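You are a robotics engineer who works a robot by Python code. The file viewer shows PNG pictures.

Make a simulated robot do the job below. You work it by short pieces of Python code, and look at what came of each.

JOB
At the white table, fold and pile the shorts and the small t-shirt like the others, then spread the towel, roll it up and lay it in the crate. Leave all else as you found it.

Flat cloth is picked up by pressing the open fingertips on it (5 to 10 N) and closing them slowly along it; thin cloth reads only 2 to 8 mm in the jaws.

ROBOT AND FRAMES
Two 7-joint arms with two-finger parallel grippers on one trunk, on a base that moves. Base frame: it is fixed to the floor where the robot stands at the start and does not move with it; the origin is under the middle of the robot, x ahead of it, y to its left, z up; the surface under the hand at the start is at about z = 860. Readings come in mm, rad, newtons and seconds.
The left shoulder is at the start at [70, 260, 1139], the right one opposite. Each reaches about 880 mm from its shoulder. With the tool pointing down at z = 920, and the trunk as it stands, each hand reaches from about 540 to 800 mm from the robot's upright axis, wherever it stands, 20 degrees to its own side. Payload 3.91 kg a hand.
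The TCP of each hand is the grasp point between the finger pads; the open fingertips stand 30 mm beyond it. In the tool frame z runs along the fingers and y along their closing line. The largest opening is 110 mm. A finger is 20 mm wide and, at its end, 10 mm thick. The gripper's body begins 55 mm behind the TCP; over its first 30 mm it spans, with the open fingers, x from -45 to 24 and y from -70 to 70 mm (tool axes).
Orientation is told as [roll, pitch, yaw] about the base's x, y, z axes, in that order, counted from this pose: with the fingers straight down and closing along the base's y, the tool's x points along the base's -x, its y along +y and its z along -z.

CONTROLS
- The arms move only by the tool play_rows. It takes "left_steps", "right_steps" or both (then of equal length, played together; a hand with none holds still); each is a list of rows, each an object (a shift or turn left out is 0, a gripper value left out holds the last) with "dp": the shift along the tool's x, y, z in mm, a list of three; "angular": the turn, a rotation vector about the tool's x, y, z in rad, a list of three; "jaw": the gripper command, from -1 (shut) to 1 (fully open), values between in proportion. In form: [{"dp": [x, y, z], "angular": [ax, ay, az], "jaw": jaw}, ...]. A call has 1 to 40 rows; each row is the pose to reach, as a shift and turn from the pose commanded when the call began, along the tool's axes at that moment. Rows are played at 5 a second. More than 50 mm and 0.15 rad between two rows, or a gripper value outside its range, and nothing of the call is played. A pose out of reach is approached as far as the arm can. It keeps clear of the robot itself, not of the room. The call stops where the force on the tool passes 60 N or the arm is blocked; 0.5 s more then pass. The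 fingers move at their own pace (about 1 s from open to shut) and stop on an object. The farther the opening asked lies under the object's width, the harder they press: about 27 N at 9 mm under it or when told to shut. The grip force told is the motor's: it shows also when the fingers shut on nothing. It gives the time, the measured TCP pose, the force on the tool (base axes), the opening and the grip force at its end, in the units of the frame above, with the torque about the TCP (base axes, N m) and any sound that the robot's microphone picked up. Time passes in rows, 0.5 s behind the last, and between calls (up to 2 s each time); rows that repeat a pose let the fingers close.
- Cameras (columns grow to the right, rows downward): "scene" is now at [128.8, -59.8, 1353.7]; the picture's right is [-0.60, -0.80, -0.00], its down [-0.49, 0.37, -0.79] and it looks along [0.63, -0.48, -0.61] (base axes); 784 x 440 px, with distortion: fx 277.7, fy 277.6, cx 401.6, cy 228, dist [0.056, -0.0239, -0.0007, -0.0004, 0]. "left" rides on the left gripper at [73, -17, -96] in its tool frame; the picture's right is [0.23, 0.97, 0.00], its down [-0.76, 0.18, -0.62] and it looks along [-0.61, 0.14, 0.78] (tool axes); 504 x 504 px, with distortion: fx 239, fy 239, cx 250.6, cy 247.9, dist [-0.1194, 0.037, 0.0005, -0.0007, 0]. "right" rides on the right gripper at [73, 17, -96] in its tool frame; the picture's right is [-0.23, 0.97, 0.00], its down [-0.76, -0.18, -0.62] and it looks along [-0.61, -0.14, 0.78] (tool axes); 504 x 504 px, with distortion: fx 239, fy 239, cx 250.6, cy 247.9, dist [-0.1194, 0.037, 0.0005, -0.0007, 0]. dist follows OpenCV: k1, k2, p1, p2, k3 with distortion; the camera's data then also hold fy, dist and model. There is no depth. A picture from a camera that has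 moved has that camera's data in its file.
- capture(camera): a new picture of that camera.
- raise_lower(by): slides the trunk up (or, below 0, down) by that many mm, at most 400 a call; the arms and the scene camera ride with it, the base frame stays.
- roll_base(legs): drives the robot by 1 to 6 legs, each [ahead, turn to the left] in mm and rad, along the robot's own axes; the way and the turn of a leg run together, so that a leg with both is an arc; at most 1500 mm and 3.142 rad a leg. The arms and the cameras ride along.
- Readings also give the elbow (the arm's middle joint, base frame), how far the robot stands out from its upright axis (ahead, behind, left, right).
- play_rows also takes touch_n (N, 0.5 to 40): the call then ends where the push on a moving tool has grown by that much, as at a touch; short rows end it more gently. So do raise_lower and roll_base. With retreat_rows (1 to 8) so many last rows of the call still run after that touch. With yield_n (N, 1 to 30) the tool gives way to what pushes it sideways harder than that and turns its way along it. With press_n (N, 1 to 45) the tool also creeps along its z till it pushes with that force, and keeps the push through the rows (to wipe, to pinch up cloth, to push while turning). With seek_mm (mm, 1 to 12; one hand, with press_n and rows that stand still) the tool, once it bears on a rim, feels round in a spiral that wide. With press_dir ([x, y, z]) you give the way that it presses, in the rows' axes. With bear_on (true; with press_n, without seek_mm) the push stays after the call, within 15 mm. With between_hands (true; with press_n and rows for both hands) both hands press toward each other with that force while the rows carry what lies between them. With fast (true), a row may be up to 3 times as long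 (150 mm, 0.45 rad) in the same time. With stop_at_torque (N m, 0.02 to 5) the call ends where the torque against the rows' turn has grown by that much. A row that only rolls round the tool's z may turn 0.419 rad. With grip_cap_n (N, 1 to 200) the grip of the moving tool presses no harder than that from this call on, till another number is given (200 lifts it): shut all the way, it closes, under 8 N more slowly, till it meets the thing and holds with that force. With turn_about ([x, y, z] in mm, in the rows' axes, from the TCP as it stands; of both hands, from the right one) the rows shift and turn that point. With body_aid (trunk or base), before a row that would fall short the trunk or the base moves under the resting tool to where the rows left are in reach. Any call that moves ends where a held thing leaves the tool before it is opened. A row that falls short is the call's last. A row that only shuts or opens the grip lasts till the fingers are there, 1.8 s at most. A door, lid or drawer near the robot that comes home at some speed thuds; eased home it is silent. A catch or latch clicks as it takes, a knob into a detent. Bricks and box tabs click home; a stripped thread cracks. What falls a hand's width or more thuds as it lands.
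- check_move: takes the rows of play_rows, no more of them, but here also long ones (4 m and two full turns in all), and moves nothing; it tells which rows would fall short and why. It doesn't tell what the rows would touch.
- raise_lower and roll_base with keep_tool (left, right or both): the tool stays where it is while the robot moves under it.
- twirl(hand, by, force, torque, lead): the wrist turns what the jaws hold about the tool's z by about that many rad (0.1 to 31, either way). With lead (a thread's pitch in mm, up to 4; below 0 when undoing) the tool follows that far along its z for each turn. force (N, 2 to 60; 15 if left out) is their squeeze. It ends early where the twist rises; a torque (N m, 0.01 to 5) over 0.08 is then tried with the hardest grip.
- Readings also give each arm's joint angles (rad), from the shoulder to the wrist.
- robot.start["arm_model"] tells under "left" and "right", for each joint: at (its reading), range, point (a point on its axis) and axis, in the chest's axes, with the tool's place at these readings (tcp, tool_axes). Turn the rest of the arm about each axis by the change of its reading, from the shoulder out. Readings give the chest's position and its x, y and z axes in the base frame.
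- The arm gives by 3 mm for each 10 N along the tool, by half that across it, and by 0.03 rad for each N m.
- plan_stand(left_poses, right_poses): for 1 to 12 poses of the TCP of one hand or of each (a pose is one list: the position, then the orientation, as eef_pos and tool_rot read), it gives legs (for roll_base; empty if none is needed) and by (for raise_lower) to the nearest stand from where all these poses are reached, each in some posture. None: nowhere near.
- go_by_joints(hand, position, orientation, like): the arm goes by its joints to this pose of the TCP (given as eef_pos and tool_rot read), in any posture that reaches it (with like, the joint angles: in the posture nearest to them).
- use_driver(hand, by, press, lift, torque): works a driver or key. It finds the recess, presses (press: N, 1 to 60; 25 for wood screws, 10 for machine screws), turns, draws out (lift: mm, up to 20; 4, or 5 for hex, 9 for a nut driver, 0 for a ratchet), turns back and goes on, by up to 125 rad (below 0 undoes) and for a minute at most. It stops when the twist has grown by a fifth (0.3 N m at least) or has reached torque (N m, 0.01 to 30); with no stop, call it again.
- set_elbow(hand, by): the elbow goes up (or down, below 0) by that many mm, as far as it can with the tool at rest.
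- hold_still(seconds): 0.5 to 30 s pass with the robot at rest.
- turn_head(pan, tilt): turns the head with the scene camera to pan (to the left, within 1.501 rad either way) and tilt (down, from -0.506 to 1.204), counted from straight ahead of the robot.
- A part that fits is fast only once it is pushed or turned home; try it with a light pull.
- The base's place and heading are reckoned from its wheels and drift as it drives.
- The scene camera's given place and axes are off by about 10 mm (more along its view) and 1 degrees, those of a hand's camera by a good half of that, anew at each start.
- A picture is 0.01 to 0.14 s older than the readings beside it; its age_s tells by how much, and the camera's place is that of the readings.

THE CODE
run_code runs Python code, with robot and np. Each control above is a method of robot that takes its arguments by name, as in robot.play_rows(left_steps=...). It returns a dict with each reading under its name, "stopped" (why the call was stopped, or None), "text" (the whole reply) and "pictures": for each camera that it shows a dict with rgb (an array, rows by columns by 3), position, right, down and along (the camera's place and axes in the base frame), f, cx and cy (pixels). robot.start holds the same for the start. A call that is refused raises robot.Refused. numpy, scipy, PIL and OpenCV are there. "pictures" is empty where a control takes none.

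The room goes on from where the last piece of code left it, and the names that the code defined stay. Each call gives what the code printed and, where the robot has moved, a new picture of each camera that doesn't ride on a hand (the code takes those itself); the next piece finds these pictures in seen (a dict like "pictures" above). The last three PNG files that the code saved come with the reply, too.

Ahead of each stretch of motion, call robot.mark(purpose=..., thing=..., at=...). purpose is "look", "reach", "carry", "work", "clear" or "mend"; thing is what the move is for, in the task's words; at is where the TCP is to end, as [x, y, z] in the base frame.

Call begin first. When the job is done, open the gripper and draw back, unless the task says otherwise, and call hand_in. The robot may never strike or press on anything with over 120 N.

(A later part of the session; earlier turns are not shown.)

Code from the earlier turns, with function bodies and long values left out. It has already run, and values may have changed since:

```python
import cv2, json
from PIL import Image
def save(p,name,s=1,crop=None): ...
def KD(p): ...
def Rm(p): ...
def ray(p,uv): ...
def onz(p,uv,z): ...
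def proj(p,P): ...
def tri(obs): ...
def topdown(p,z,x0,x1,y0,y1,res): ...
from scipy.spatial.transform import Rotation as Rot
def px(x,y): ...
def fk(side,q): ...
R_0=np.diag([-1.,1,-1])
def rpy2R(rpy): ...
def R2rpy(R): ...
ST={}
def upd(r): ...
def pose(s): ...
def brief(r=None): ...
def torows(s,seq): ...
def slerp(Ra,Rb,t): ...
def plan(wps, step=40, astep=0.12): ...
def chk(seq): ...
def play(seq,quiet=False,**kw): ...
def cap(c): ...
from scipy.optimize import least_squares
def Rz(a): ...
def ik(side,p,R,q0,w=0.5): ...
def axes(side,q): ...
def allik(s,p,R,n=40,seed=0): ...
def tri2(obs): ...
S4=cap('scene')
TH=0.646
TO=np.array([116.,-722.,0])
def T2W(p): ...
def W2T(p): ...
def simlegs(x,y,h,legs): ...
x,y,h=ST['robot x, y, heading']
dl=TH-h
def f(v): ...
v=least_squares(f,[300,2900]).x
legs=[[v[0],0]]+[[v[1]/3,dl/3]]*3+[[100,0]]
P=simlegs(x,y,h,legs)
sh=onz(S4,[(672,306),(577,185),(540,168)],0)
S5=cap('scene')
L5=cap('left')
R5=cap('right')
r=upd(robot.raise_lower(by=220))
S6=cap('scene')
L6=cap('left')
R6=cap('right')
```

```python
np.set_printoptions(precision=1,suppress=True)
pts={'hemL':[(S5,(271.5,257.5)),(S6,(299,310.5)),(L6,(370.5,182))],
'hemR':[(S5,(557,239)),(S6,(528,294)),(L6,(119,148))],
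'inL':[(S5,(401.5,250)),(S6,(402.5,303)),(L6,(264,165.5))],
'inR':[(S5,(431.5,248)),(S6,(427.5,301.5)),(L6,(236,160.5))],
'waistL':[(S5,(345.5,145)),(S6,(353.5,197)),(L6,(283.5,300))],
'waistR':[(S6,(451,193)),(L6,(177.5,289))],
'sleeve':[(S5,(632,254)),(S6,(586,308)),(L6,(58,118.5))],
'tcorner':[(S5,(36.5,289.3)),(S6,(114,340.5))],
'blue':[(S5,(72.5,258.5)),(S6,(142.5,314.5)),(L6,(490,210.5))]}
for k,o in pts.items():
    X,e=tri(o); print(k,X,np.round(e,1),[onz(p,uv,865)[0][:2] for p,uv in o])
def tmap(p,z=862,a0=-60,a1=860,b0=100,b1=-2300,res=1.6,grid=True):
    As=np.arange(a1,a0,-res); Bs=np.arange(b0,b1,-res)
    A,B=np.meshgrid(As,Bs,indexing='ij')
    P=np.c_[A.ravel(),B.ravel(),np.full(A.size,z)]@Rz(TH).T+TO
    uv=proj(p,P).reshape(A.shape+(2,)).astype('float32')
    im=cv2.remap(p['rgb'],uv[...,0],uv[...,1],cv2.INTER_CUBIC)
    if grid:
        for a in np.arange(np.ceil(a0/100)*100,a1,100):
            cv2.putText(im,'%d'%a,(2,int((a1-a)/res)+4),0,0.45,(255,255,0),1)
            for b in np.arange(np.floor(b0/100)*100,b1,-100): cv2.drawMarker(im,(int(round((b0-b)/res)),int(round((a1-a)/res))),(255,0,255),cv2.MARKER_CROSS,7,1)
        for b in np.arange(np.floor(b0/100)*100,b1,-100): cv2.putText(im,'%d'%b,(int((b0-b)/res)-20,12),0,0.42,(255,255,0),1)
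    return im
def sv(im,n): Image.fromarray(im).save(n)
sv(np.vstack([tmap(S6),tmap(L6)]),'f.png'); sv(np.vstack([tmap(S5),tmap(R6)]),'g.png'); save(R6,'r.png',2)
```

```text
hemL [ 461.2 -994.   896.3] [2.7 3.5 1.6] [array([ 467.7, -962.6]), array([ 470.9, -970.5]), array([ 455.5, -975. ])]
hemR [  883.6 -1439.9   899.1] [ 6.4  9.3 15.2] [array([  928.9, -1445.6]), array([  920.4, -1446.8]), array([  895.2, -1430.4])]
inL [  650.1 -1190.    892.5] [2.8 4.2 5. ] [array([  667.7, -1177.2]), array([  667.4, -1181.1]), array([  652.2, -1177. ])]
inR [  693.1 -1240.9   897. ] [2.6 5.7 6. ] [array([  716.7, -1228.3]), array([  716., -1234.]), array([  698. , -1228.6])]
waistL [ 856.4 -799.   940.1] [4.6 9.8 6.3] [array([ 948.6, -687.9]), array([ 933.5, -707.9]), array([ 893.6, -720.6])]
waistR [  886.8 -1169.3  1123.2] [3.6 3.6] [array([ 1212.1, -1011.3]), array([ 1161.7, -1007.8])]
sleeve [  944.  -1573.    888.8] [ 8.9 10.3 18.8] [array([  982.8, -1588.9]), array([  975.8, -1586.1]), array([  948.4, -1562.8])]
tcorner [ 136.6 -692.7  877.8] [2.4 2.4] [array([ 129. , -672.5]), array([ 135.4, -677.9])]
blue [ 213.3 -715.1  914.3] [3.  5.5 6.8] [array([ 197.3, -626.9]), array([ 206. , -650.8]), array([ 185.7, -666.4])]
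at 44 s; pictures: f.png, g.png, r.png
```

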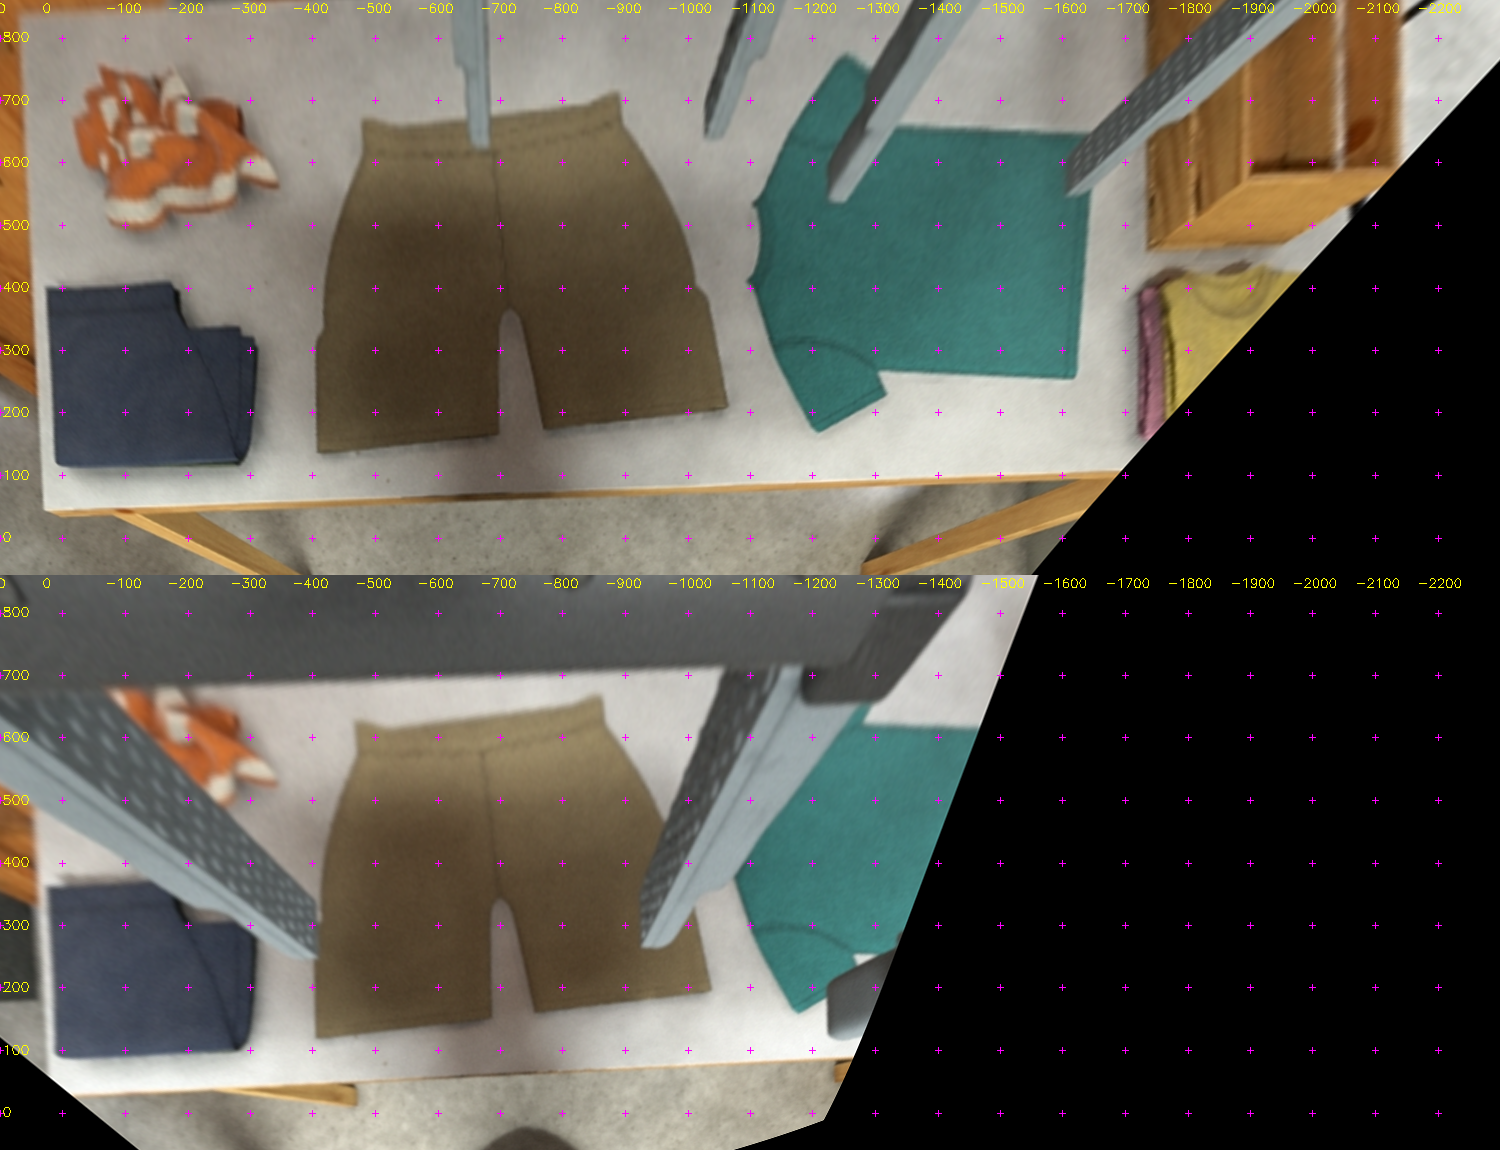

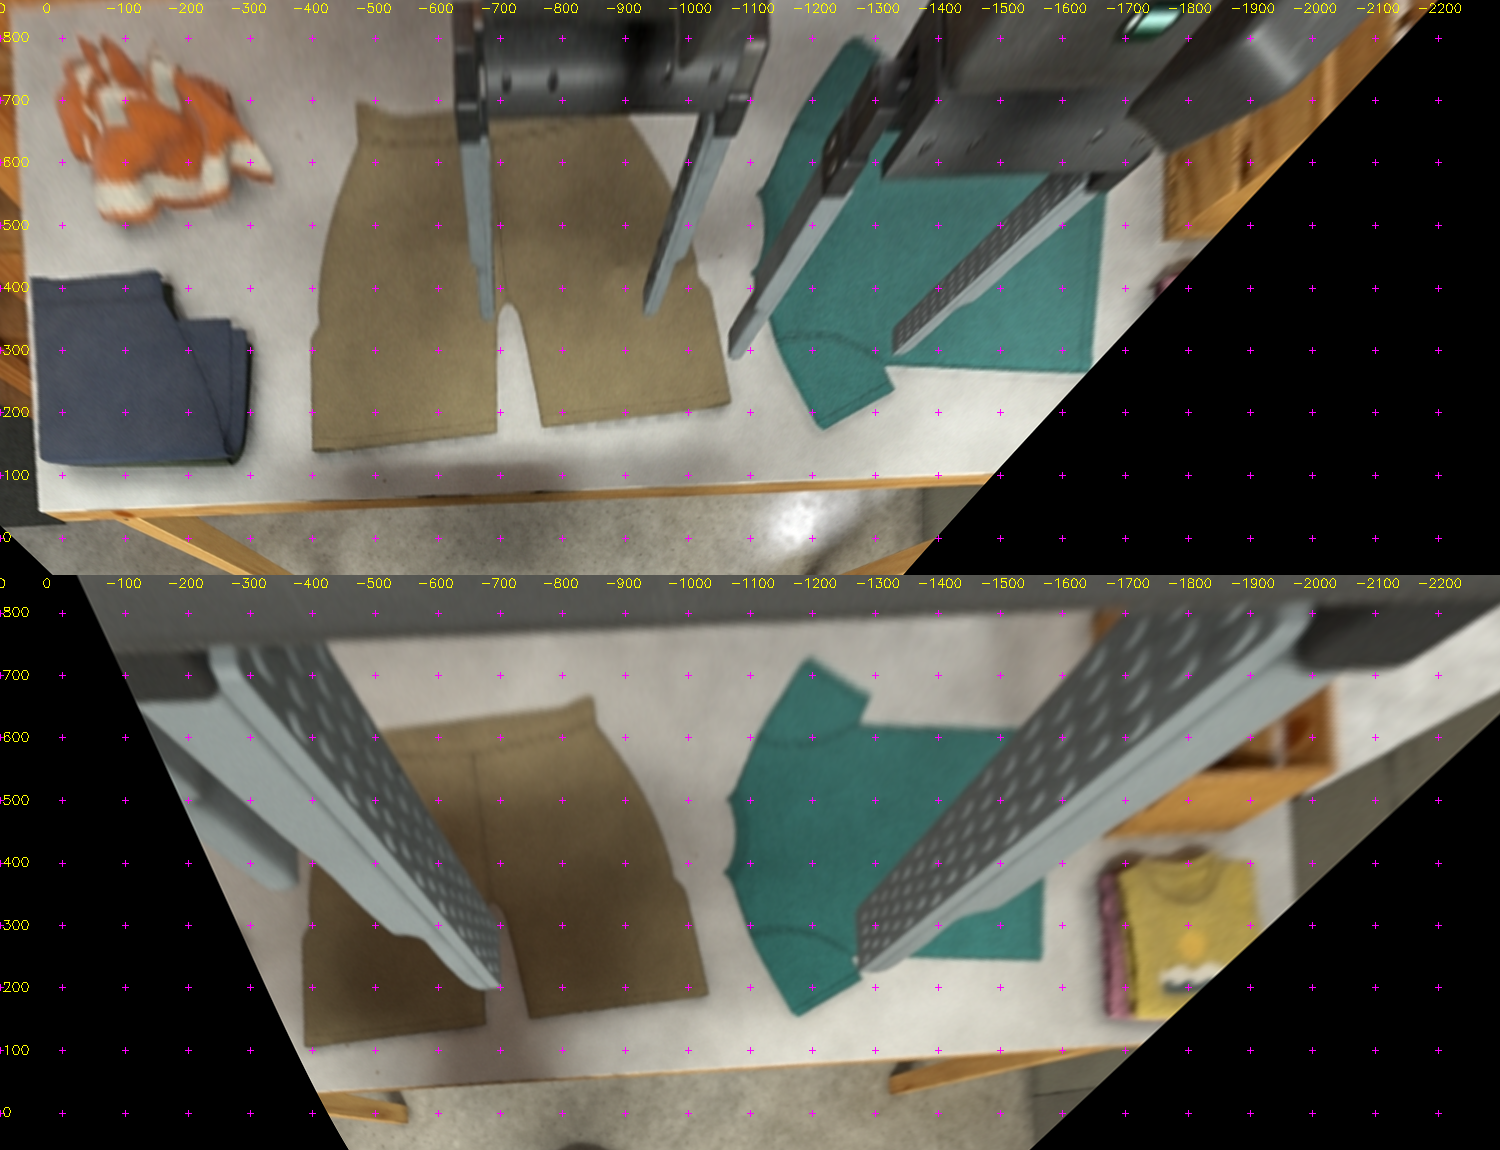

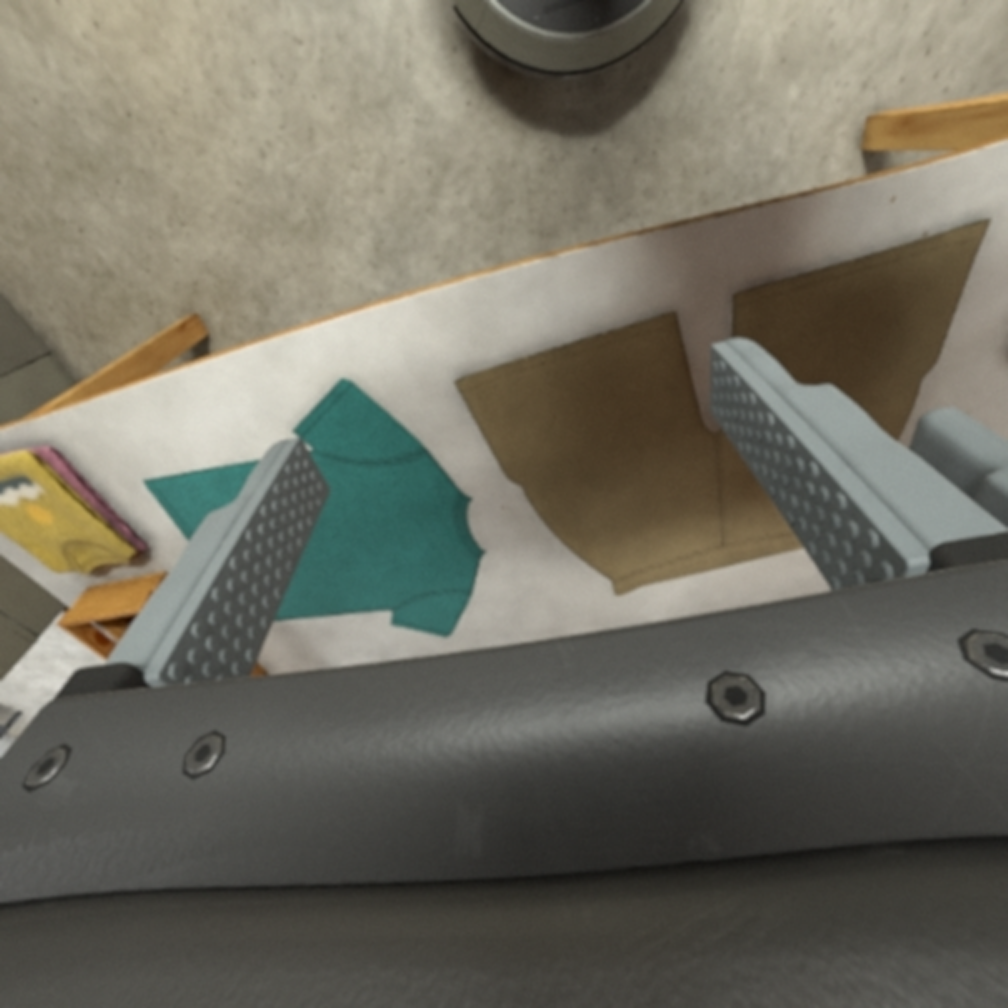

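```python
base={'hemL':(L6,(370.5,182)),'hemR':(L6,(119,148)),'inL':(L6,(264,165.5)),'inR':(L6,(236,160.5)),'waistL':(L6,(283.5,300)),'waistR':(L6,(177.5,289)),'sleeve':(L6,(58,118.5)),
'shem':(R6,(72,240)),'neck1':(R6,(236.5,249)),'neck2':(R6,(243.5,276)),'sleeve2':(R6,(224,318)),'dot':(L6,(341,155.5))}
sb={'hemL':(299,310.5),'hemR':(528,294),'inL':(402.5,303),'inR':(427.5,301.5),'waistL':(353.5,197),'waistR':(451,193),'sleeve':(586,308),'shem':(715.5,286),'neck1':(519,244.5),'neck2':(512,220.5),'sleeve2':(533,185.5),'dot':(335,326.5)}
cams={'S5':S5,'S6':S6,'L5':L5,'L6':L6,'R5':R5,'R6':R6}
G={}; rows=[]
for cn,p in cams.items():
    row=[]
    for k in base:
        X=onz(S6,sb[k],880) if cn[0]=='S' else onz(base[k][0],base[k][1],865)
        uv=proj(p,X)[0]; G[cn,k]=uv.round()
        M=np.array([[5,0,60-5*G[cn,k][0]],[0,5,60-5*G[cn,k][1]]],float)
        t=cv2.warpAffine(p['rgb'],M,(120,120),flags=cv2.INTER_CUBIC); cv2.drawMarker(t,(60,60),(255,0,0),cv2.MARKER_CROSS,6,1); t[0]=255;t[:,0]=255
        row.append(t)
    rows.append(np.hstack(row))
sv(np.vstack(rows),'f.png'); sv(cv2.resize(np.hstack([L5['rgb'],R5['rgb']]),None,fx=1.5,fy=1.5),'g.png')
```

```text
at 44 s; pictures: f.png, g.png
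```

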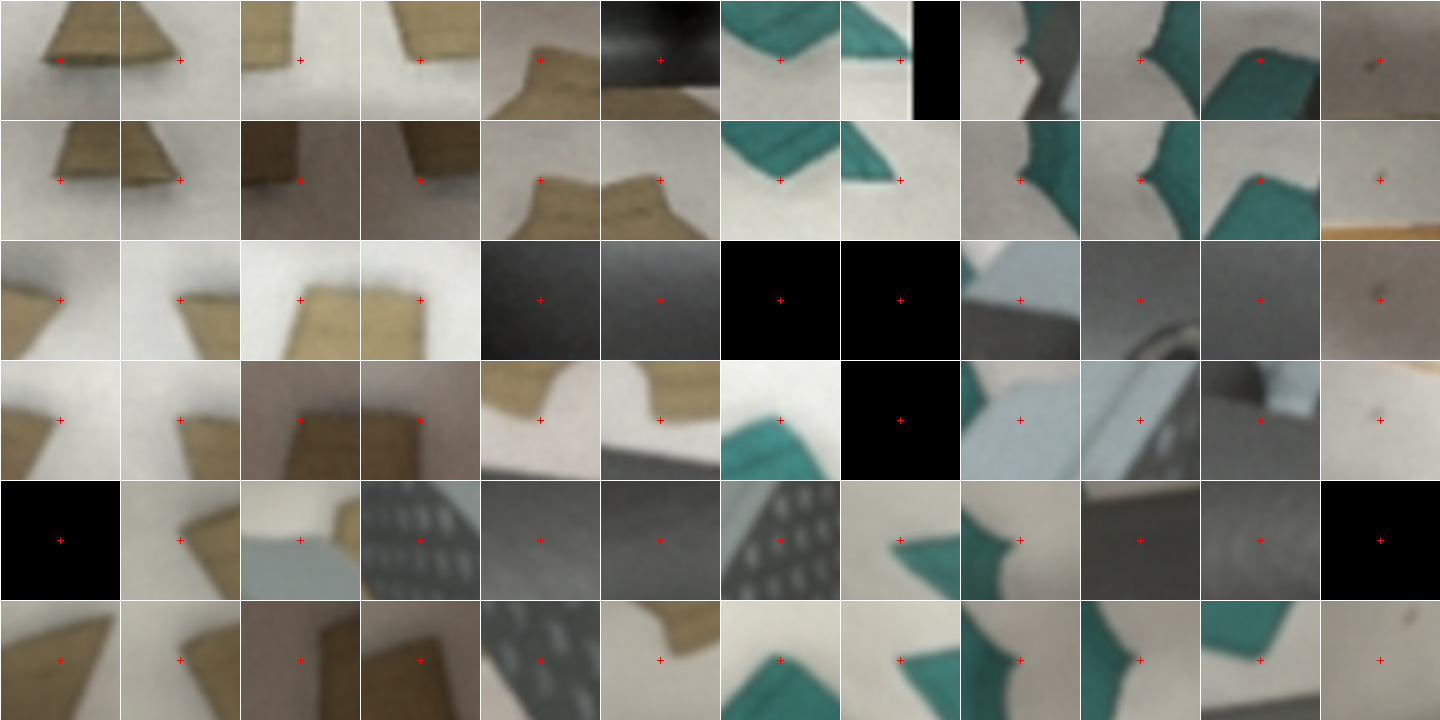

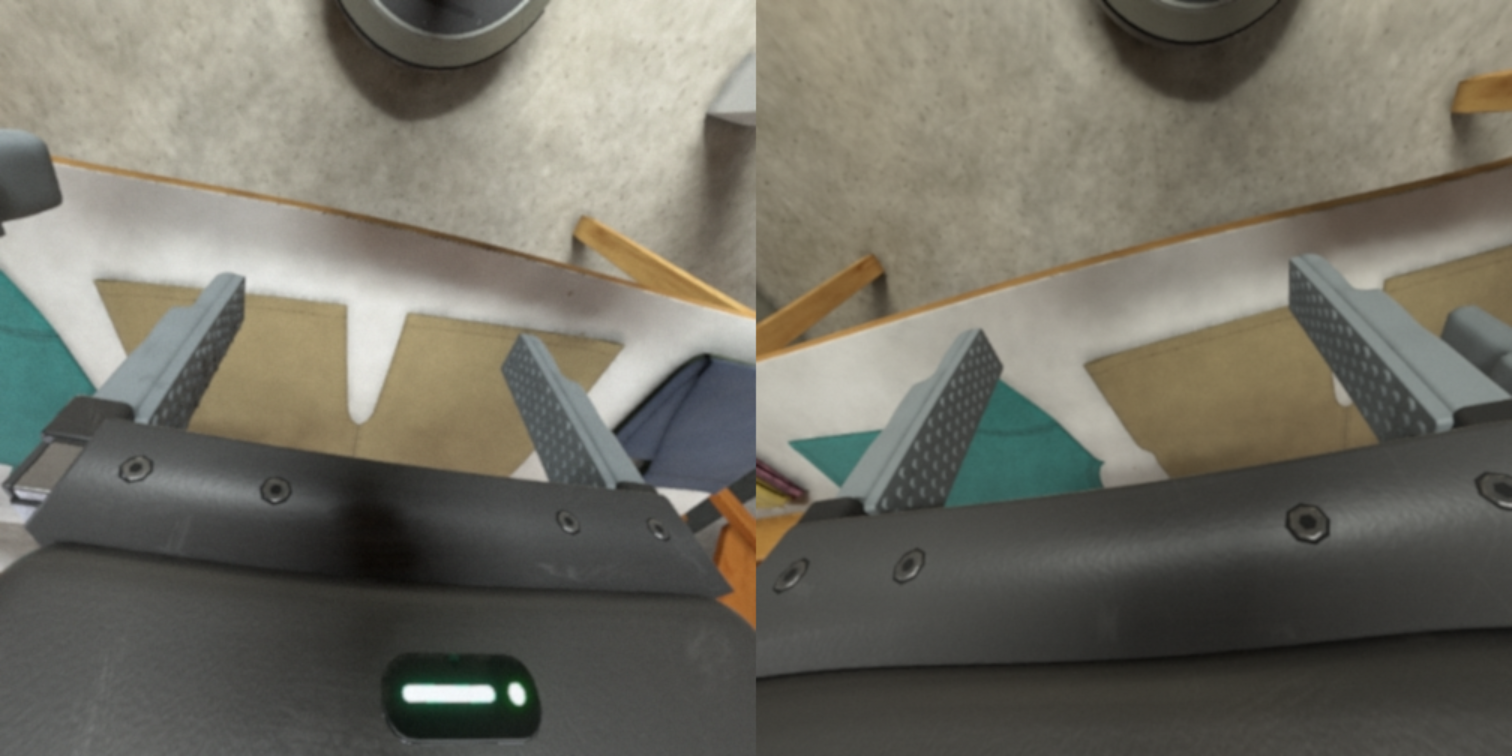

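```python
names=list(base)
pick={'S5':{'hemL':(42,63),'hemR':(181,59),'inL':(292,66),'inR':(409,60),'waistL':(534,47),'sleeve':(783,60),'shem':(915,58),'neck1':(1014,51),'neck2':(1140,54),'sleeve2':(1252,46),'dot':(1371,66)},
'S6':{'hemL':(53,179),'hemR':(180,181),'inL':(298,181),'inR':(417,179),'waistL':(535,177),'waistR':(662,175),'sleeve':(780,181),'shem':(897,181),'neck1':(1019,174),'neck2':(1140,176),'sleeve2':(1254,174),'dot':(1381,176)},
'L5':{'hemL':(66,301),'hemR':(177,294),'inL':(307,286),'inR':(426,291),'dot':(1379,292)},
'L6':{'hemL':(57,418),'hemR':(178,418),'inL':(297,414),'inR':(421,416),'waistL':(536,420),'waistR':(652,422),'sleeve':(780,416),'dot':(1379,414)},
'R5':{'hemR':(182,529),'shem':(889,545),'neck1':(1015,541)},
'R6':{'hemL':(113,615),'hemR':(180,650),'inL':(320,632),'inR':(439,636),'waistR':(674,659),'sleeve':(778,653),'shem':(898,660),'neck1':(1015,659),'neck2':(1137,660),'sleeve2':(1258,662),'dot':(1412,615)}}
OBS=[]
for ci,cn in enumerate(cams):
    for k,(u,v) in pick[cn].items():
        OBS.append((cams[cn],cn[0],k,G[cn,k]+(np.array([u-120*names.index(k),v-120*ci])-60)/5))
def corr(p,c):
    R=Rm(p); q=dict(p); R2=Rot.from_rotvec(c[:3]).as_matrix()@R
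    q['right'],q['down'],q['along']=R2; q['position']=np.array(p['position'])+c[3:]@R; return q
pl,Rl=pose('left'); pr,Rr=pose('right')
TIPS=[(S6,'S',pl+Rl@[0,60,30],(399,202.5)),(S6,'S',pl+Rl@[0,-60,30],(490,202)),(S6,'S',pr+Rr@[0,60,30],(549,219.5))]
def res(v):
    C={'S':v[0:6],'L':v[6:12],'R':v[12:18]}; z=v[18]; P=v[19:].reshape(-1,2); out=[]
    for p,c,k,uv in OBS:
        out+=list((proj(corr(p,C[c]),np.r_[P[names.index(k)],z+(0 if k=='dot' else 3)])[0]-uv)/0.6)
    for p,c,X,uv in TIPS: out+=list((proj(corr(p,C[c]),X)[0]-uv)/2.0)
    out+=list(v[0:3]/0.015)+list(v[3:6]/[7,7,12])+list(v[6:9]/0.009)+list(v[9:12]/4)+list(v[12:15]/0.009)+list(v[15:18]/4)
    return np.array(out)
v0=np.r_[np.zeros(18),865,np.array([onz(base[k][0],base[k][1],865)[0][:2] for k in names]).ravel()]
s=least_squares(res,v0,x_scale='jac'); v=s.x
np.set_printoptions(precision=3,suppress=True)
print(v[:18].reshape(3,6),v[18],np.sqrt(np.mean(s.fun**2)),s.fun[2*len(OBS):2*len(OBS)+6]); print(np.sqrt(np.diag(np.linalg.inv(s.jac.T@s.jac)))[:19])
np.set_printoptions(precision=1,suppress=True)
CAL={'scene':v[0:6],'left':v[6:12],'right':v[12:18]}; ZT=v[18]
def cap(c):
    p=robot.capture(camera=c)['pictures'][c]; q=corr(p,CAL[c]); q['raw']=p; return q
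S6c=corr(S6,CAL['scene']); L6c=corr(L6,CAL['left']); R6c=corr(R6,CAL['right'])
e=onz(S6c,[(114,340.5),(400,336),(783,332.5),(240,172)],ZT); print(e)
d=e[2]-e[0]; TH=np.arctan2(d[1],d[0])+np.pi/2; TO=np.r_[e[0][:2],0]; print(TH,TO,W2T(e))
for k,P in zip(names,v[19:].reshape(-1,2)): print(k,W2T(np.r_[P,ZT]))
print('robot',W2T(ST['chest position']))
sv(np.vstack([tmap(S6c,ZT),tmap(R6c,ZT)]),'f.png')
```

```text
[[ 0.018  0.021  0.003 -0.612  0.27  14.836]
 [-0.003 -0.005 -0.003  0.571  3.481 -6.216]
 [ 0.001  0.007 -0.008  2.867  1.733  8.26 ]] 867.8064814141098 0.6333843397327986 [ 1.373 -0.252 -0.063 -0.056 -1.434 -0.53 ]
[0.003 0.005 0.004 2.251 1.756 2.794 0.003 0.004 0.005 2.191 1.851 2.513
 0.003 0.004 0.005 2.041 2.17  2.626 2.373]
[[  118.   -686.6   867.8]
 [  570.1 -1231.9   867.8]
 [ 1180.  -1961.4   867.8]
 [  699.1  -198.9   867.8]]
0.6945759076628464 [ 118.  -686.6    0. ] [[    0.      0.    867.8]
 [   -1.6  -708.4   867.8]
 [    0.  -1659.2   867.8]
 [  758.6     2.7   867.8]]
hemL [  71.1 -432.1  867.8]
hemR [  115.8 -1065.5   867.8]
inL [  89.7 -715.6  867.8]
inR [  93.2 -783.4  867.8]
waistL [ 573.2 -519.9  867.8]
waistR [ 592.9 -913.9  867.8]
sleeve [   72.4 -1201.    867.8]
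shem [  138.2 -1587.1   867.8]
neck1 [  304.4 -1098.7   867.8]
neck2 [  420.8 -1110.1   867.8]
sleeve2 [  634.4 -1250.6   867.8]
dot [  25.4 -539.7  867.8]
robot [-472.9 -717.5 1358.4]
at 44 s; pictures: f.png
```

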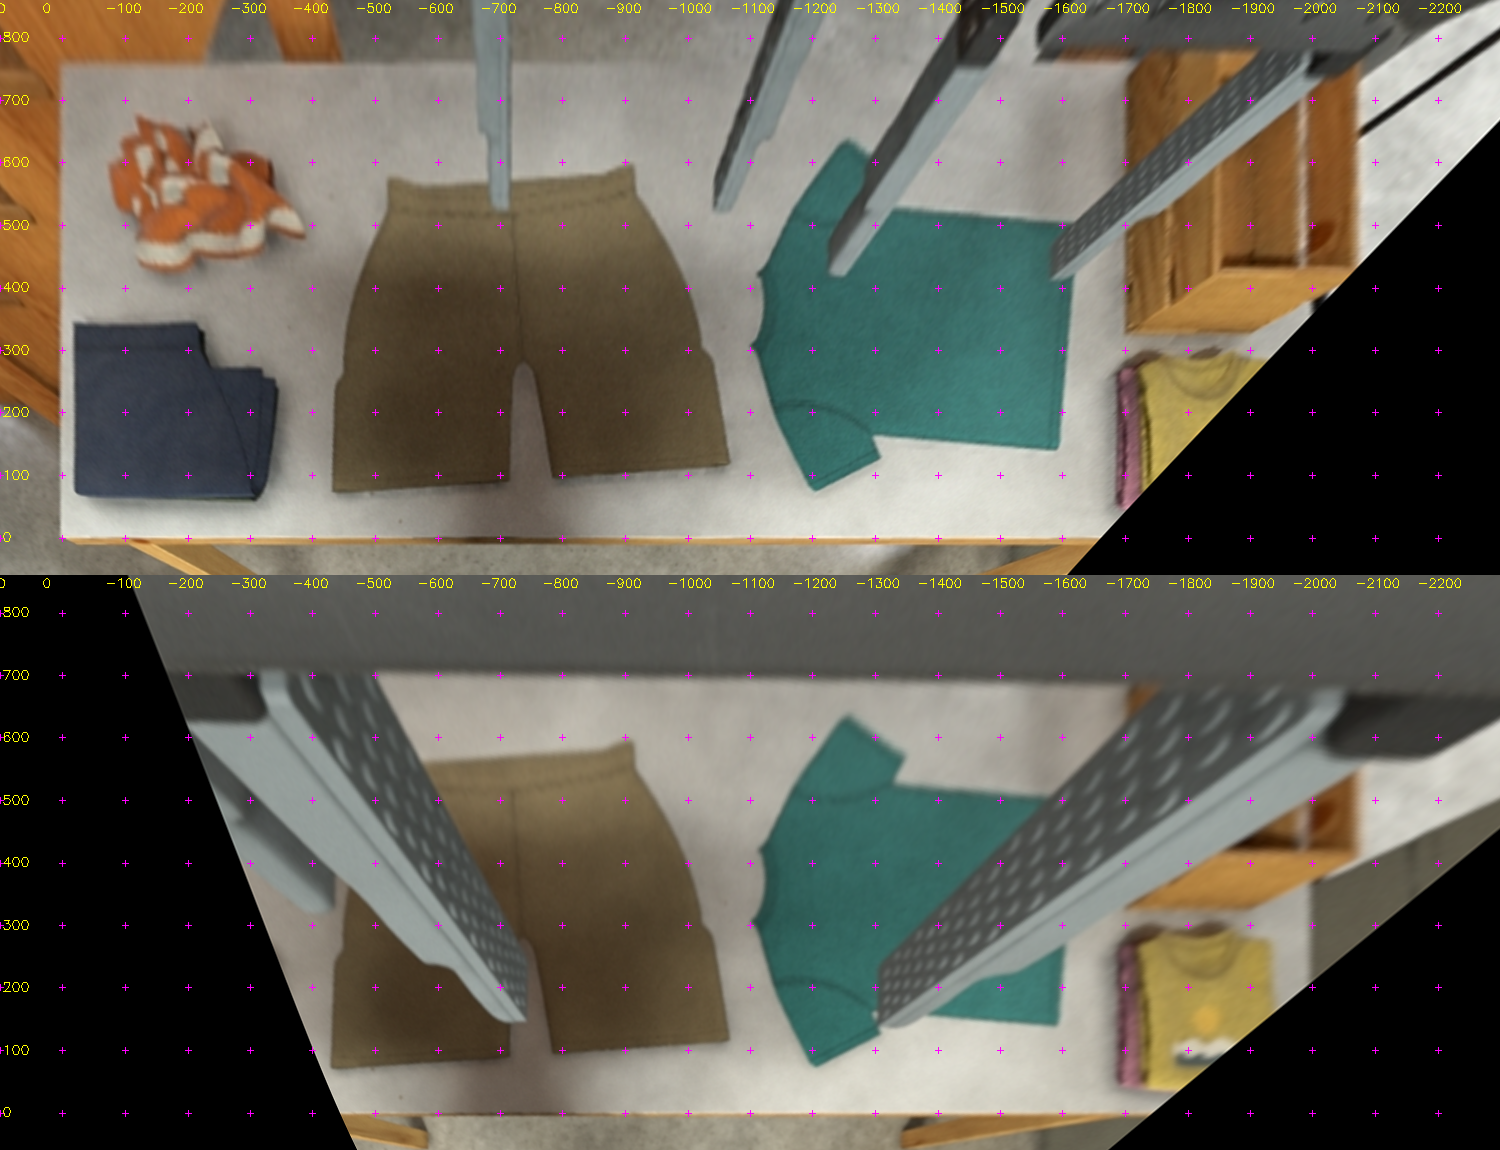

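```python
def TR(yaw,tilt_a=0,tilt_b=0):
    # yaw in table frame; tilt_a: fingers lean toward +a; tilt_b: fingers lean toward +b
    return Rz(TH)@Rot.from_rotvec([tilt_b,-tilt_a,0]).as_matrix()@Rz(yaw)@R_0
def P6(p,R): return [float(x) for x in np.r_[T2W(p),R2rpy(R)]]
def standT(legs):
    x,y,h=ST['robot x, y, heading']
    e=simlegs(x,y,h,legs)[-1] if len(legs) else (x,y,h)
    return W2T([e[0],e[1],0])[:2],round(e[2]-TH,2)
for a in (450,520,580,640,700):
    r=robot.plan_stand(left_poses=[P6([a,-480,897],TR(np.pi))],right_poses=[P6([a,-960,897],TR(np.pi))])
    print(a,r['text'], standT(r['legs']) if r.get('legs') is not None else None)
```

```text
450 legs: [[375.0, 0.0]]
by: 0.0 (array([-104.8, -723.2]), np.float64(-0.02))
520 legs: [[450.0, 0.0]]
by: 0.0 (array([ -29.8, -724.9]), np.float64(-0.02))
580 legs: [[450.0, 0.0]]
by: -200.0 (array([ -29.8, -724.9]), np.float64(-0.02))
640 legs: [[450.0, 0.0]]
by: -200.0 (array([ -29.8, -724.9]), np.float64(-0.02))
700 legs: None
by: None None
at 44 s; pictures: scene
```

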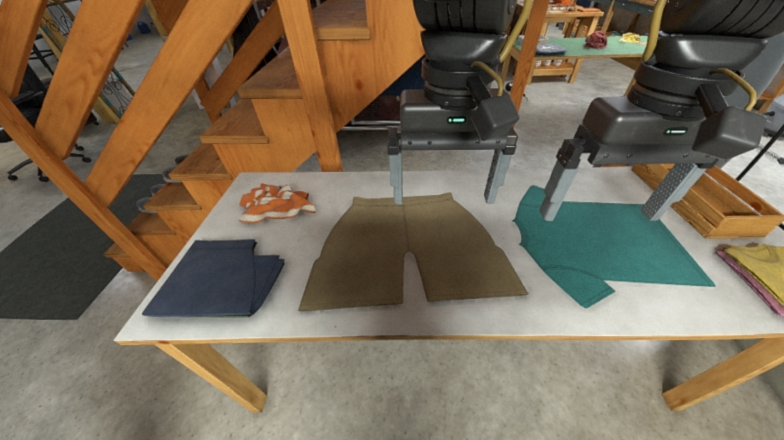

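```python
np.set_printoptions(precision=2,suppress=True)
def chestTR():
    return np.array(ST['chest position'],float), np.array(ST['chest axes'],float).T
def ikw(s,p,R,q0,w=0.5):
    c,Rc=chestTR(); return ik(s,Rc.T@(p-c),Rc.T@R,np.array(q0,float),w)
QB=np.array([1.75,0.55,-1.95,1.8,-1.2,0,-0.3])
for s,b in(('right',-1020),('left',-420)):
    p=T2W([0,b,1120]); R=TR(np.pi); q,e=ikw(s,p,R,QB); print(s,q,e,fk(s,q)[2][3])
    robot.mark(purpose='reach',thing='the shorts',at=p.tolist())
    r=upd(robot.go_by_joints(hand=s,position=p.tolist(),orientation=R2rpy(R).tolist(),like=q.tolist())); brief(r)
L7=cap('left');R7=cap('right');S7=cap('scene')
sv(cv2.resize(np.hstack([L7['rgb'],R7['rgb']]),None,fx=1.5,fy=1.5,interpolation=cv2.INTER_CUBIC),'g.png')
```

```text
right [ 1.88  0.73 -1.96  2.   -1.32  0.14 -0.34] 0.00034750636980725435 [ 360.42 -490.24   82.06]
left [600.2, -1297.4, 1344.3] [0.002, -0.002, 0.677] F [-0.4, -0.2, 0.1] gap 110.0 gf 0.1 elb [328.0, -1254.0, 1664.0] q [2.621, -0.225, -2.29, 1.588, -0.471, 0.991, -2.695]
right [770.8, -1470.4, 1119.5] [-0.003, -0.002, -2.445] F [-0.2, 0.0, -0.3] gap 110.0 gf 0.1 elb [798.0, -1697.0, 1452.0] q [1.929, 0.714, -2.033, 2.004, -1.255, 0.155, -0.342]
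t 49.1 base [207.1, -1543.1, 0.673] out [580.0, 280.0, 330.0, 560.0] chest [213.4, -1540.6, 1358.5]
left [ 1.89  0.77 -1.96  2.05 -1.32  0.13 -0.31] 0.00042780903980150435 [349.39 504.35  80.69]
left [386.6, -1009.2, 1119.5] [0.0, 0.0, -2.445] F [-0.4, -0.3, 0.0] gap 110.0 gf 0.0 elb [170.0, -928.0, 1436.0] q [1.881, 0.778, -1.944, 2.047, -1.337, 0.126, -0.307]
right [771.4, -1470.5, 1119.8] [-0.005, -0.002, -2.447] F [0.0, -0.2, -0.3] gap 110.0 gf 0.0 elb [798.0, -1697.0, 1452.0] q [1.93, 0.716, -2.033, 2.004, -1.257, 0.157, -0.342]
t 52.3 base [207.1, -1543.1, 0.673] out [580.0, 280.0, 580.0, 560.0] chest [213.6, -1540.5, 1358.3]
at 52 s; pictures: scene, g.png
```

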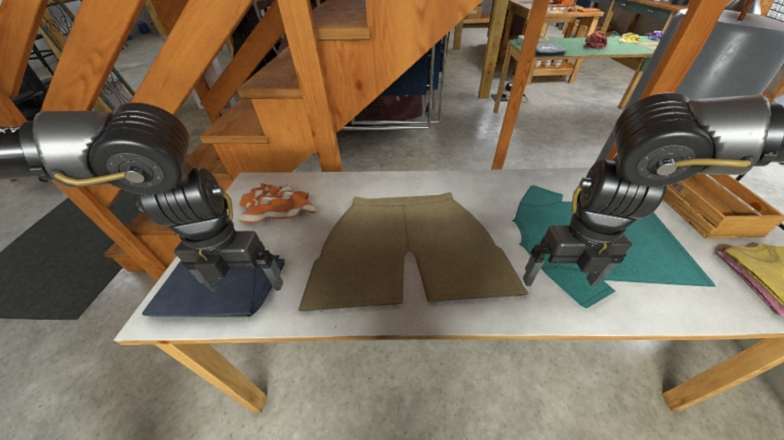

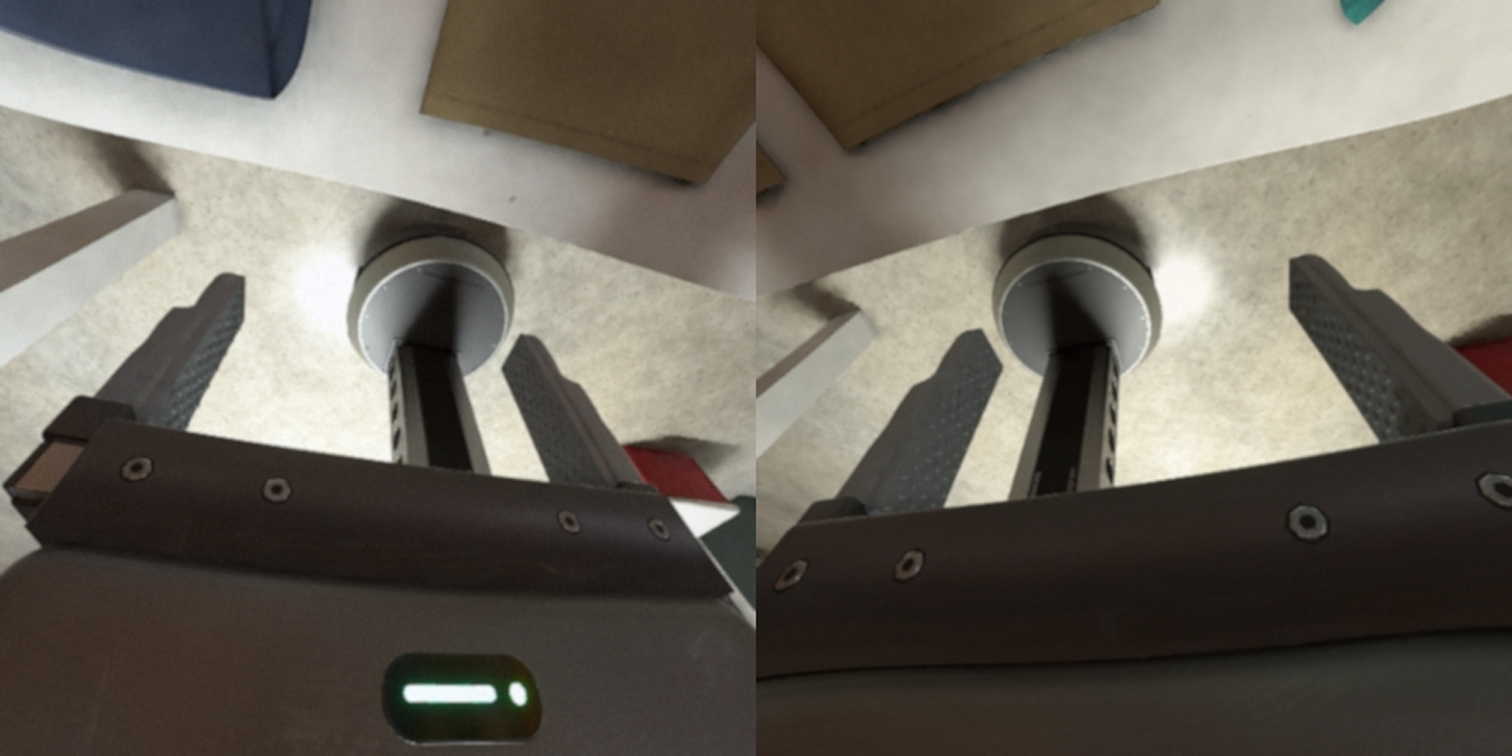

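```python
c,Rc=chestTR()
for n,(a,b) in dict(footR=((403,342),(1107,342)),footL=((455,353),(1056,349))).items():
    X,e=tri([(L7,np.array(a)/1.5),(R7,(np.array(b)-[756,0])/1.5)]); print(n,Rc.T@(X-c)+[0,0,c[2]],e)
# column front edges higher up
for p,uv in((L7,(417,465)),(L7,(490,474)),(R7,(1010-756,498)),(R7,(1097-756,488))):
    print([ (Rc.T@(onz(p,np.array(uv)/1.5,z)[0]-c))[:2] for z in(600,650,700,750)])
def evalstand(a0,b0,phi,zs,paths):
    Rc=Rz(TH+phi); c=T2W([a0,b0,zs]); out=[]
    for s,ps in paths.items():
        q=QB.copy()
        for p,R in ps:
            q,e=ik(s,Rc.T@(T2W(p)-c),Rc.T@R,q,w=0.3); out.append((s,e,q))
    return out
```

```text
footR [-270.14  -12.27  -77.78] [7.297065157688883, 7.2970651576888566]
footL [ 80.47  -8.17 473.59] [0.5775421756725234, 0.5775421756723158]
[array([-228.26,    3.36]), array([-166.44,   29.23]), array([-104.63,   55.09]), array([-42.81,  80.95])]
[array([-220.98, -221.57]), array([-159.75, -177.6 ]), array([ -98.51, -133.64]), array([-37.28, -89.68])]
[array([-352.68,  286.7 ]), array([-279.12,  237.73]), array([-205.55,  188.76]), array([-131.99,  139.79])]
[array([-348.34,   -3.06]), array([-275.13,  -28.3 ]), array([-201.92,  -53.54]), array([-128.71,  -78.78])]
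at 52 s; pictures: none, as the robot has not moved
```

```python
for n,(a,b) in dict(footL=((401,342),(1052,349)),footR=((459,353),(1109,342))).items():
    X,e=tri([(L7,np.array(a)/1.5),(R7,(np.array(b)-[756,0])/1.5)]); print(n,Rc.T@(X-c)+[0,0,c[2]],e)
# shorts outline
sv(tmap(S7,ZT+3,a0=0,a1=700,b0=-350,b1=-1200,res=0.7),'f.png')
best=[]
for assign in (0,1):
  far,near=(('left','right'),('right','left'))[assign]
  for a0 in(-60,-140,-220):
    for b0 in(-550,-650,-750,-850,-950):
      for phi in(-0.6,-0.3,0,0.3,0.6):
        Rc_=Rz(phi); sh={'left':np.r_[a0,b0,0]+Rc_@[70,260,0],'right':np.r_[a0,b0,0]+Rc_@[70,-260,0]}
        d=[np.hypot(*(np.array(p)-sh[s][:2])) for s,p in((far,(500,-525)),(far,(525,-915)),(near,(130,-460)),(near,(170,-1030)))]
        best.append((round(max(d)),far,a0,b0,phi,np.round(d)))
for b in sorted(best,key=lambda x:x[0])[:25]: print(b)
```

```text
footL [-43.51  86.51 274.74] [1.8441814174679783, 1.8441814174679616]
footR [ -36.71 -103.97  290.97] [6.3044633210436105, 6.304463321043349]
(582, 'left', -60, -650, -0.6, array([359., 582., 524., 343.]))
(594, 'left', -60, -750, -0.3, array([416., 591., 594., 240.]))
(611, 'left', -60, -750, -0.6, array([359., 510., 611., 320.]))
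(614, 'right', -60, -850, 0.6, array([614., 396., 310., 539.]))
(615, 'right', -60, -750, 0.3, array([615., 446., 201., 599.]))
(622, 'right', -60, -750, 0.6, array([535., 381., 281., 622.]))
(637, 'left', -140, -650, -0.6, array([438., 637., 571., 418.]))
(652, 'left', -140, -750, -0.6, array([438., 572., 652., 400.]))
(653, 'left', -140, -750, -0.3, array([496., 653., 625., 320.]))
(660, 'right', -60, -650, 0, array([623., 515., 139., 660.]))
(661, 'left', -60, -550, -0.6, array([386., 661., 443., 391.]))
(661, 'left', -60, -650, -0.3, array([429., 661., 501., 264.]))
(661, 'left', -60, -850, 0, array([494., 609., 661., 179.]))
(663, 'right', -140, -850, 0.6, array([663., 473., 384., 590.]))
(667, 'right', -140, -750, 0.6, array([591., 461., 361., 667.]))
(668, 'left', -60, -750, 0, array([491., 668., 563., 161.]))
(672, 'right', -140, -750, 0.3, array([672., 525., 281., 635.]))
(680, 'left', -140, -850, 0, array([574., 678., 680., 253.]))
(682, 'left', -60, -850, 0.3, array([573., 682., 619.,  99.]))
(688, 'right', -140, -650, 0, array([688., 595., 212., 684.]))
(689, 'left', -60, -850, -0.3, array([428., 530., 689., 256.]))
(689, 'right', -60, -750, 0, array([689., 524., 124., 563.]))
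(692, 'right', -60, -650, 0.3, array([546., 443., 215., 692.]))
(692, 'right', -60, -850, 0.3, array([692., 470., 234., 509.]))
(693, 'right', -60, -650, -0.3, array([693., 595.,  60., 614.]))
at 52 s; pictures: f.png
```

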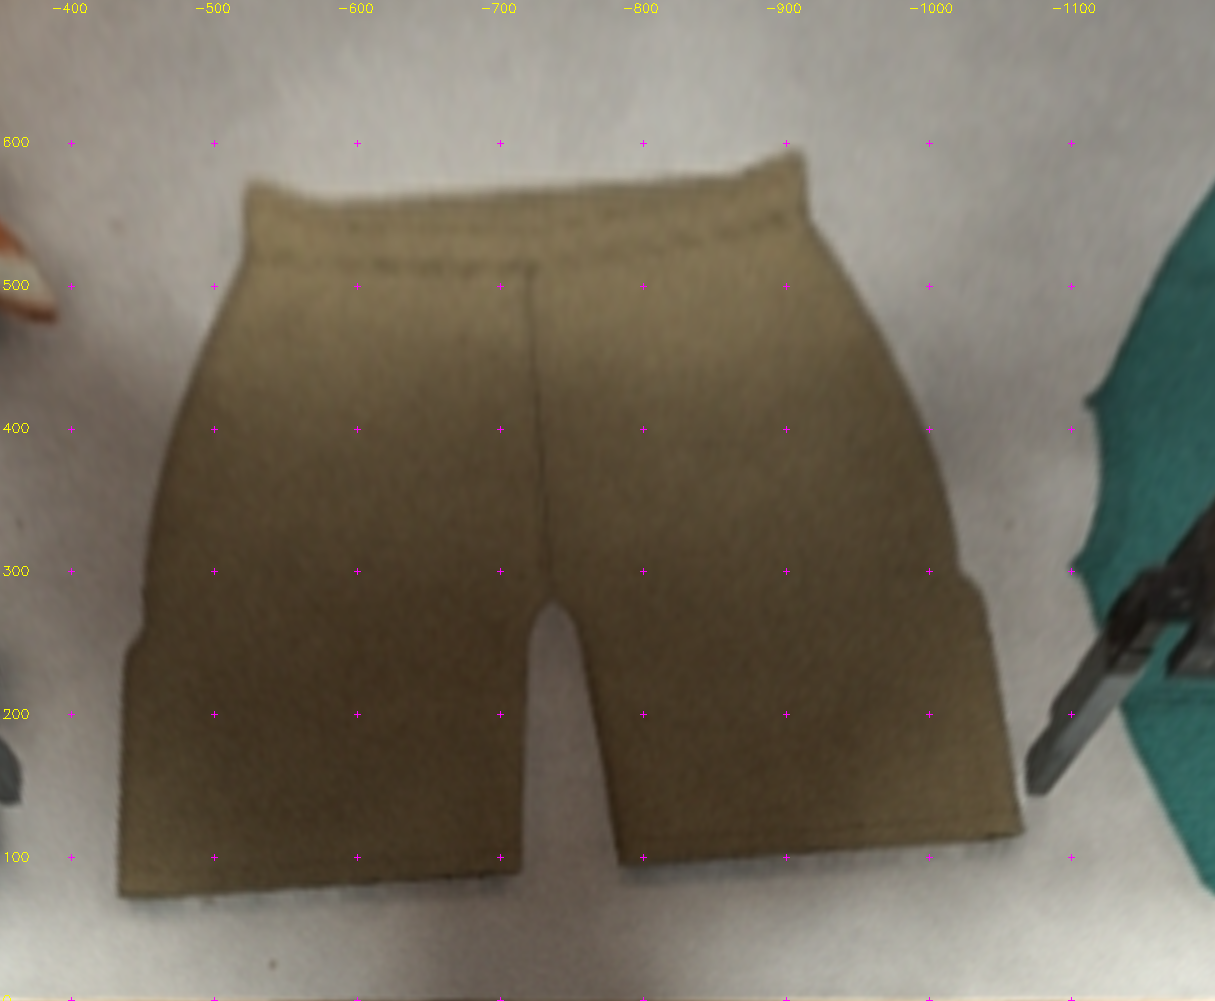

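```python
ZT=866.
def foldpath(g,c0,u,n=12,hk=0.7,zend=6,tilt=0.0,yaw=np.pi,short=6):
    g=np.array(g,float); c0=np.array(c0,float); u=np.array(u,float)/np.linalg.norm(u)
    f=c0+u*((g-c0)@u); d=g-f; r=np.linalg.norm(d); nn=d/r; out=[]
    for k in range(n+1):
        t=k/n; th=np.pi*t
        xy=f+nn*(r*np.cos(th)+short*t); z=ZT+30+hk*r*np.sin(th)+zend*t
        ax=np.cross([0,0,1],np.r_[-nn,0])
        R=Rz(TH)@Rot.from_rotvec(ax*tilt*t).as_matrix()@Rz(yaw)@R_0
        out.append((np.r_[xy,z],R))
    return out
def virt(a0,b0,phi,zs,paths,show=True):
    c,Rc=chestTR(); Rv=Rz(TH+phi); cv=T2W([a0,b0,zs]); kw={}
    for s,ps in paths.items():
        kw[s+'_steps']=torows(s,[(c+Rc@Rv.T@(T2W(p)-cv),Rc@Rv.T@R,None) for p,R in ps])
    r=robot.check_move(**kw); return r
c0=(280,-737); u=(240,15)
far=foldpath((520,-585),c0,u,tilt=0.3); near=foldpath((115,-497),c0,u,tilt=0.3)
print(far[-1][0],near[-1][0],far[-1][1][:,2]@Rz(TH))
def pre(p): return [(p[0][0]+[0,0,150],p[0][1])]+p
for cand in [(-140,-730,-0.6,1300,0),(-180,-750,-0.4,1250,0),(-140,-800,0,1300,0),(-140,-800,0.6,1300,1),(-180,-800,0.4,1250,1),(-140,-700,0,1300,1)]:
    P={'left':pre(far),'right':pre(near)} if cand[4]==0 else {'right':pre(far),'left':pre(near)}
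    print(cand,virt(*cand[:4],P)['text'],'\n')
```

```text
[ 536.68 -851.95  902.  ] [ 145.79 -989.69  902.  ] [-0.02  0.29 -0.96]
(-140, -730, -0.6, 1300, 0) right hand would fall short: row 1, 2, 3, 4, 5, 6, 7, 8 (row 1: joint 2, 5 at its end (1 is at the shoulder); short by 297.0 mm and 0.227 rad; another posture of the arm reaches the last pose; with body_aid the robot looks for a place from which the rows are in reach) 

(-180, -750, -0.4, 1250, 0) left hand would fall short: row 11, 12, 13, 14 (row 11: joint 3 at its end (1 is at the shoulder); short by 21.0 mm and 0.017 rad; another posture of the arm reaches the last pose; with body_aid the robot looks for a place from which the rows are in reach)
right hand would fall short: row 1, 2, 3, 4, 5, 6, 7 (row 1: joint 2 at its end (1 is at the shoulder); short by 250.0 mm and 0.122 rad; another posture of the arm reaches the last pose; with body_aid the robot looks for a place from which the rows are in reach) 

(-140, -800, 0, 1300, 0) left hand would fall short: row 6, 7, 8, 9, 10, 11, 12, 13, 14 (row 6: the arm would meet the other arm; short by 8.0 mm and 0.0 rad; no clear posture reaches the last pose from here; it does with the base 200.0 mm ahead and 0.0 to the left and the trunk moved by -150.0; with body_aid the robot looks for a place from which the rows are in reach)
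right hand would fall short: row 1, 2, 3, 4, 5, 6, 7, 10, 11, 12, 13, 14 (row 1: joint 2, 5 at its end (1 is at the shoulder); short by 178.0 mm and 0.0 rad; another posture of the arm reaches the last pose; with body_aid the robot looks for a place from which the rows are in reach) 

(-140, -800, 0.6, 1300, 1) left hand would fall short: row 8, 9, 10, 11, 12, 13, 14 (row 8: joint 2, 5 at its end (1 is at the shoulder); short by 38.0 mm and 0.017 rad; no clear posture reaches the last pose from here; with body_aid the robot looks for a place from which the rows are in reach) 

(-180, -800, 0.4, 1250, 1) left hand would fall short: row 9, 10, 11, 12, 13, 14 (row 9: the arm would meet the robot's body; short by 52.0 mm and 0.017 rad; no clear posture reaches the last pose from here; with body_aid the robot looks for a place from which the rows are in reach)
right hand would fall short: row 1, 2, 3, 4, 5 (row 1: joint 3 at its end (1 is at the shoulder); short by 46.0 mm and 0.052 rad; another posture of the arm reaches the last pose; with body_aid the robot looks for a place from which the rows are in reach) 

(-140, -700, 0, 1300, 1) left hand would fall short: row 1, 2, 3, 4, 5, 6, 7, 9, 10, 11, 12, 13, 14 (row 1: joint 3, 4 at its end (1 is at the shoulder); short by 101.0 mm and 0.017 rad; no clear posture reaches the last pose from here; with body_aid the robot looks for a place from which the rows are in reach)
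right hand would fall short: row 1, 2, 3, 4, 5, 6, 7 (row 1: joint 2, 3 at its end (1 is at the shoulder); short by 76.0 mm and 0.0 rad; another posture of the arm reaches the last pose; with body_aid the robot looks for a place from which the rows are in reach)
at 52 s; pictures: scene
```

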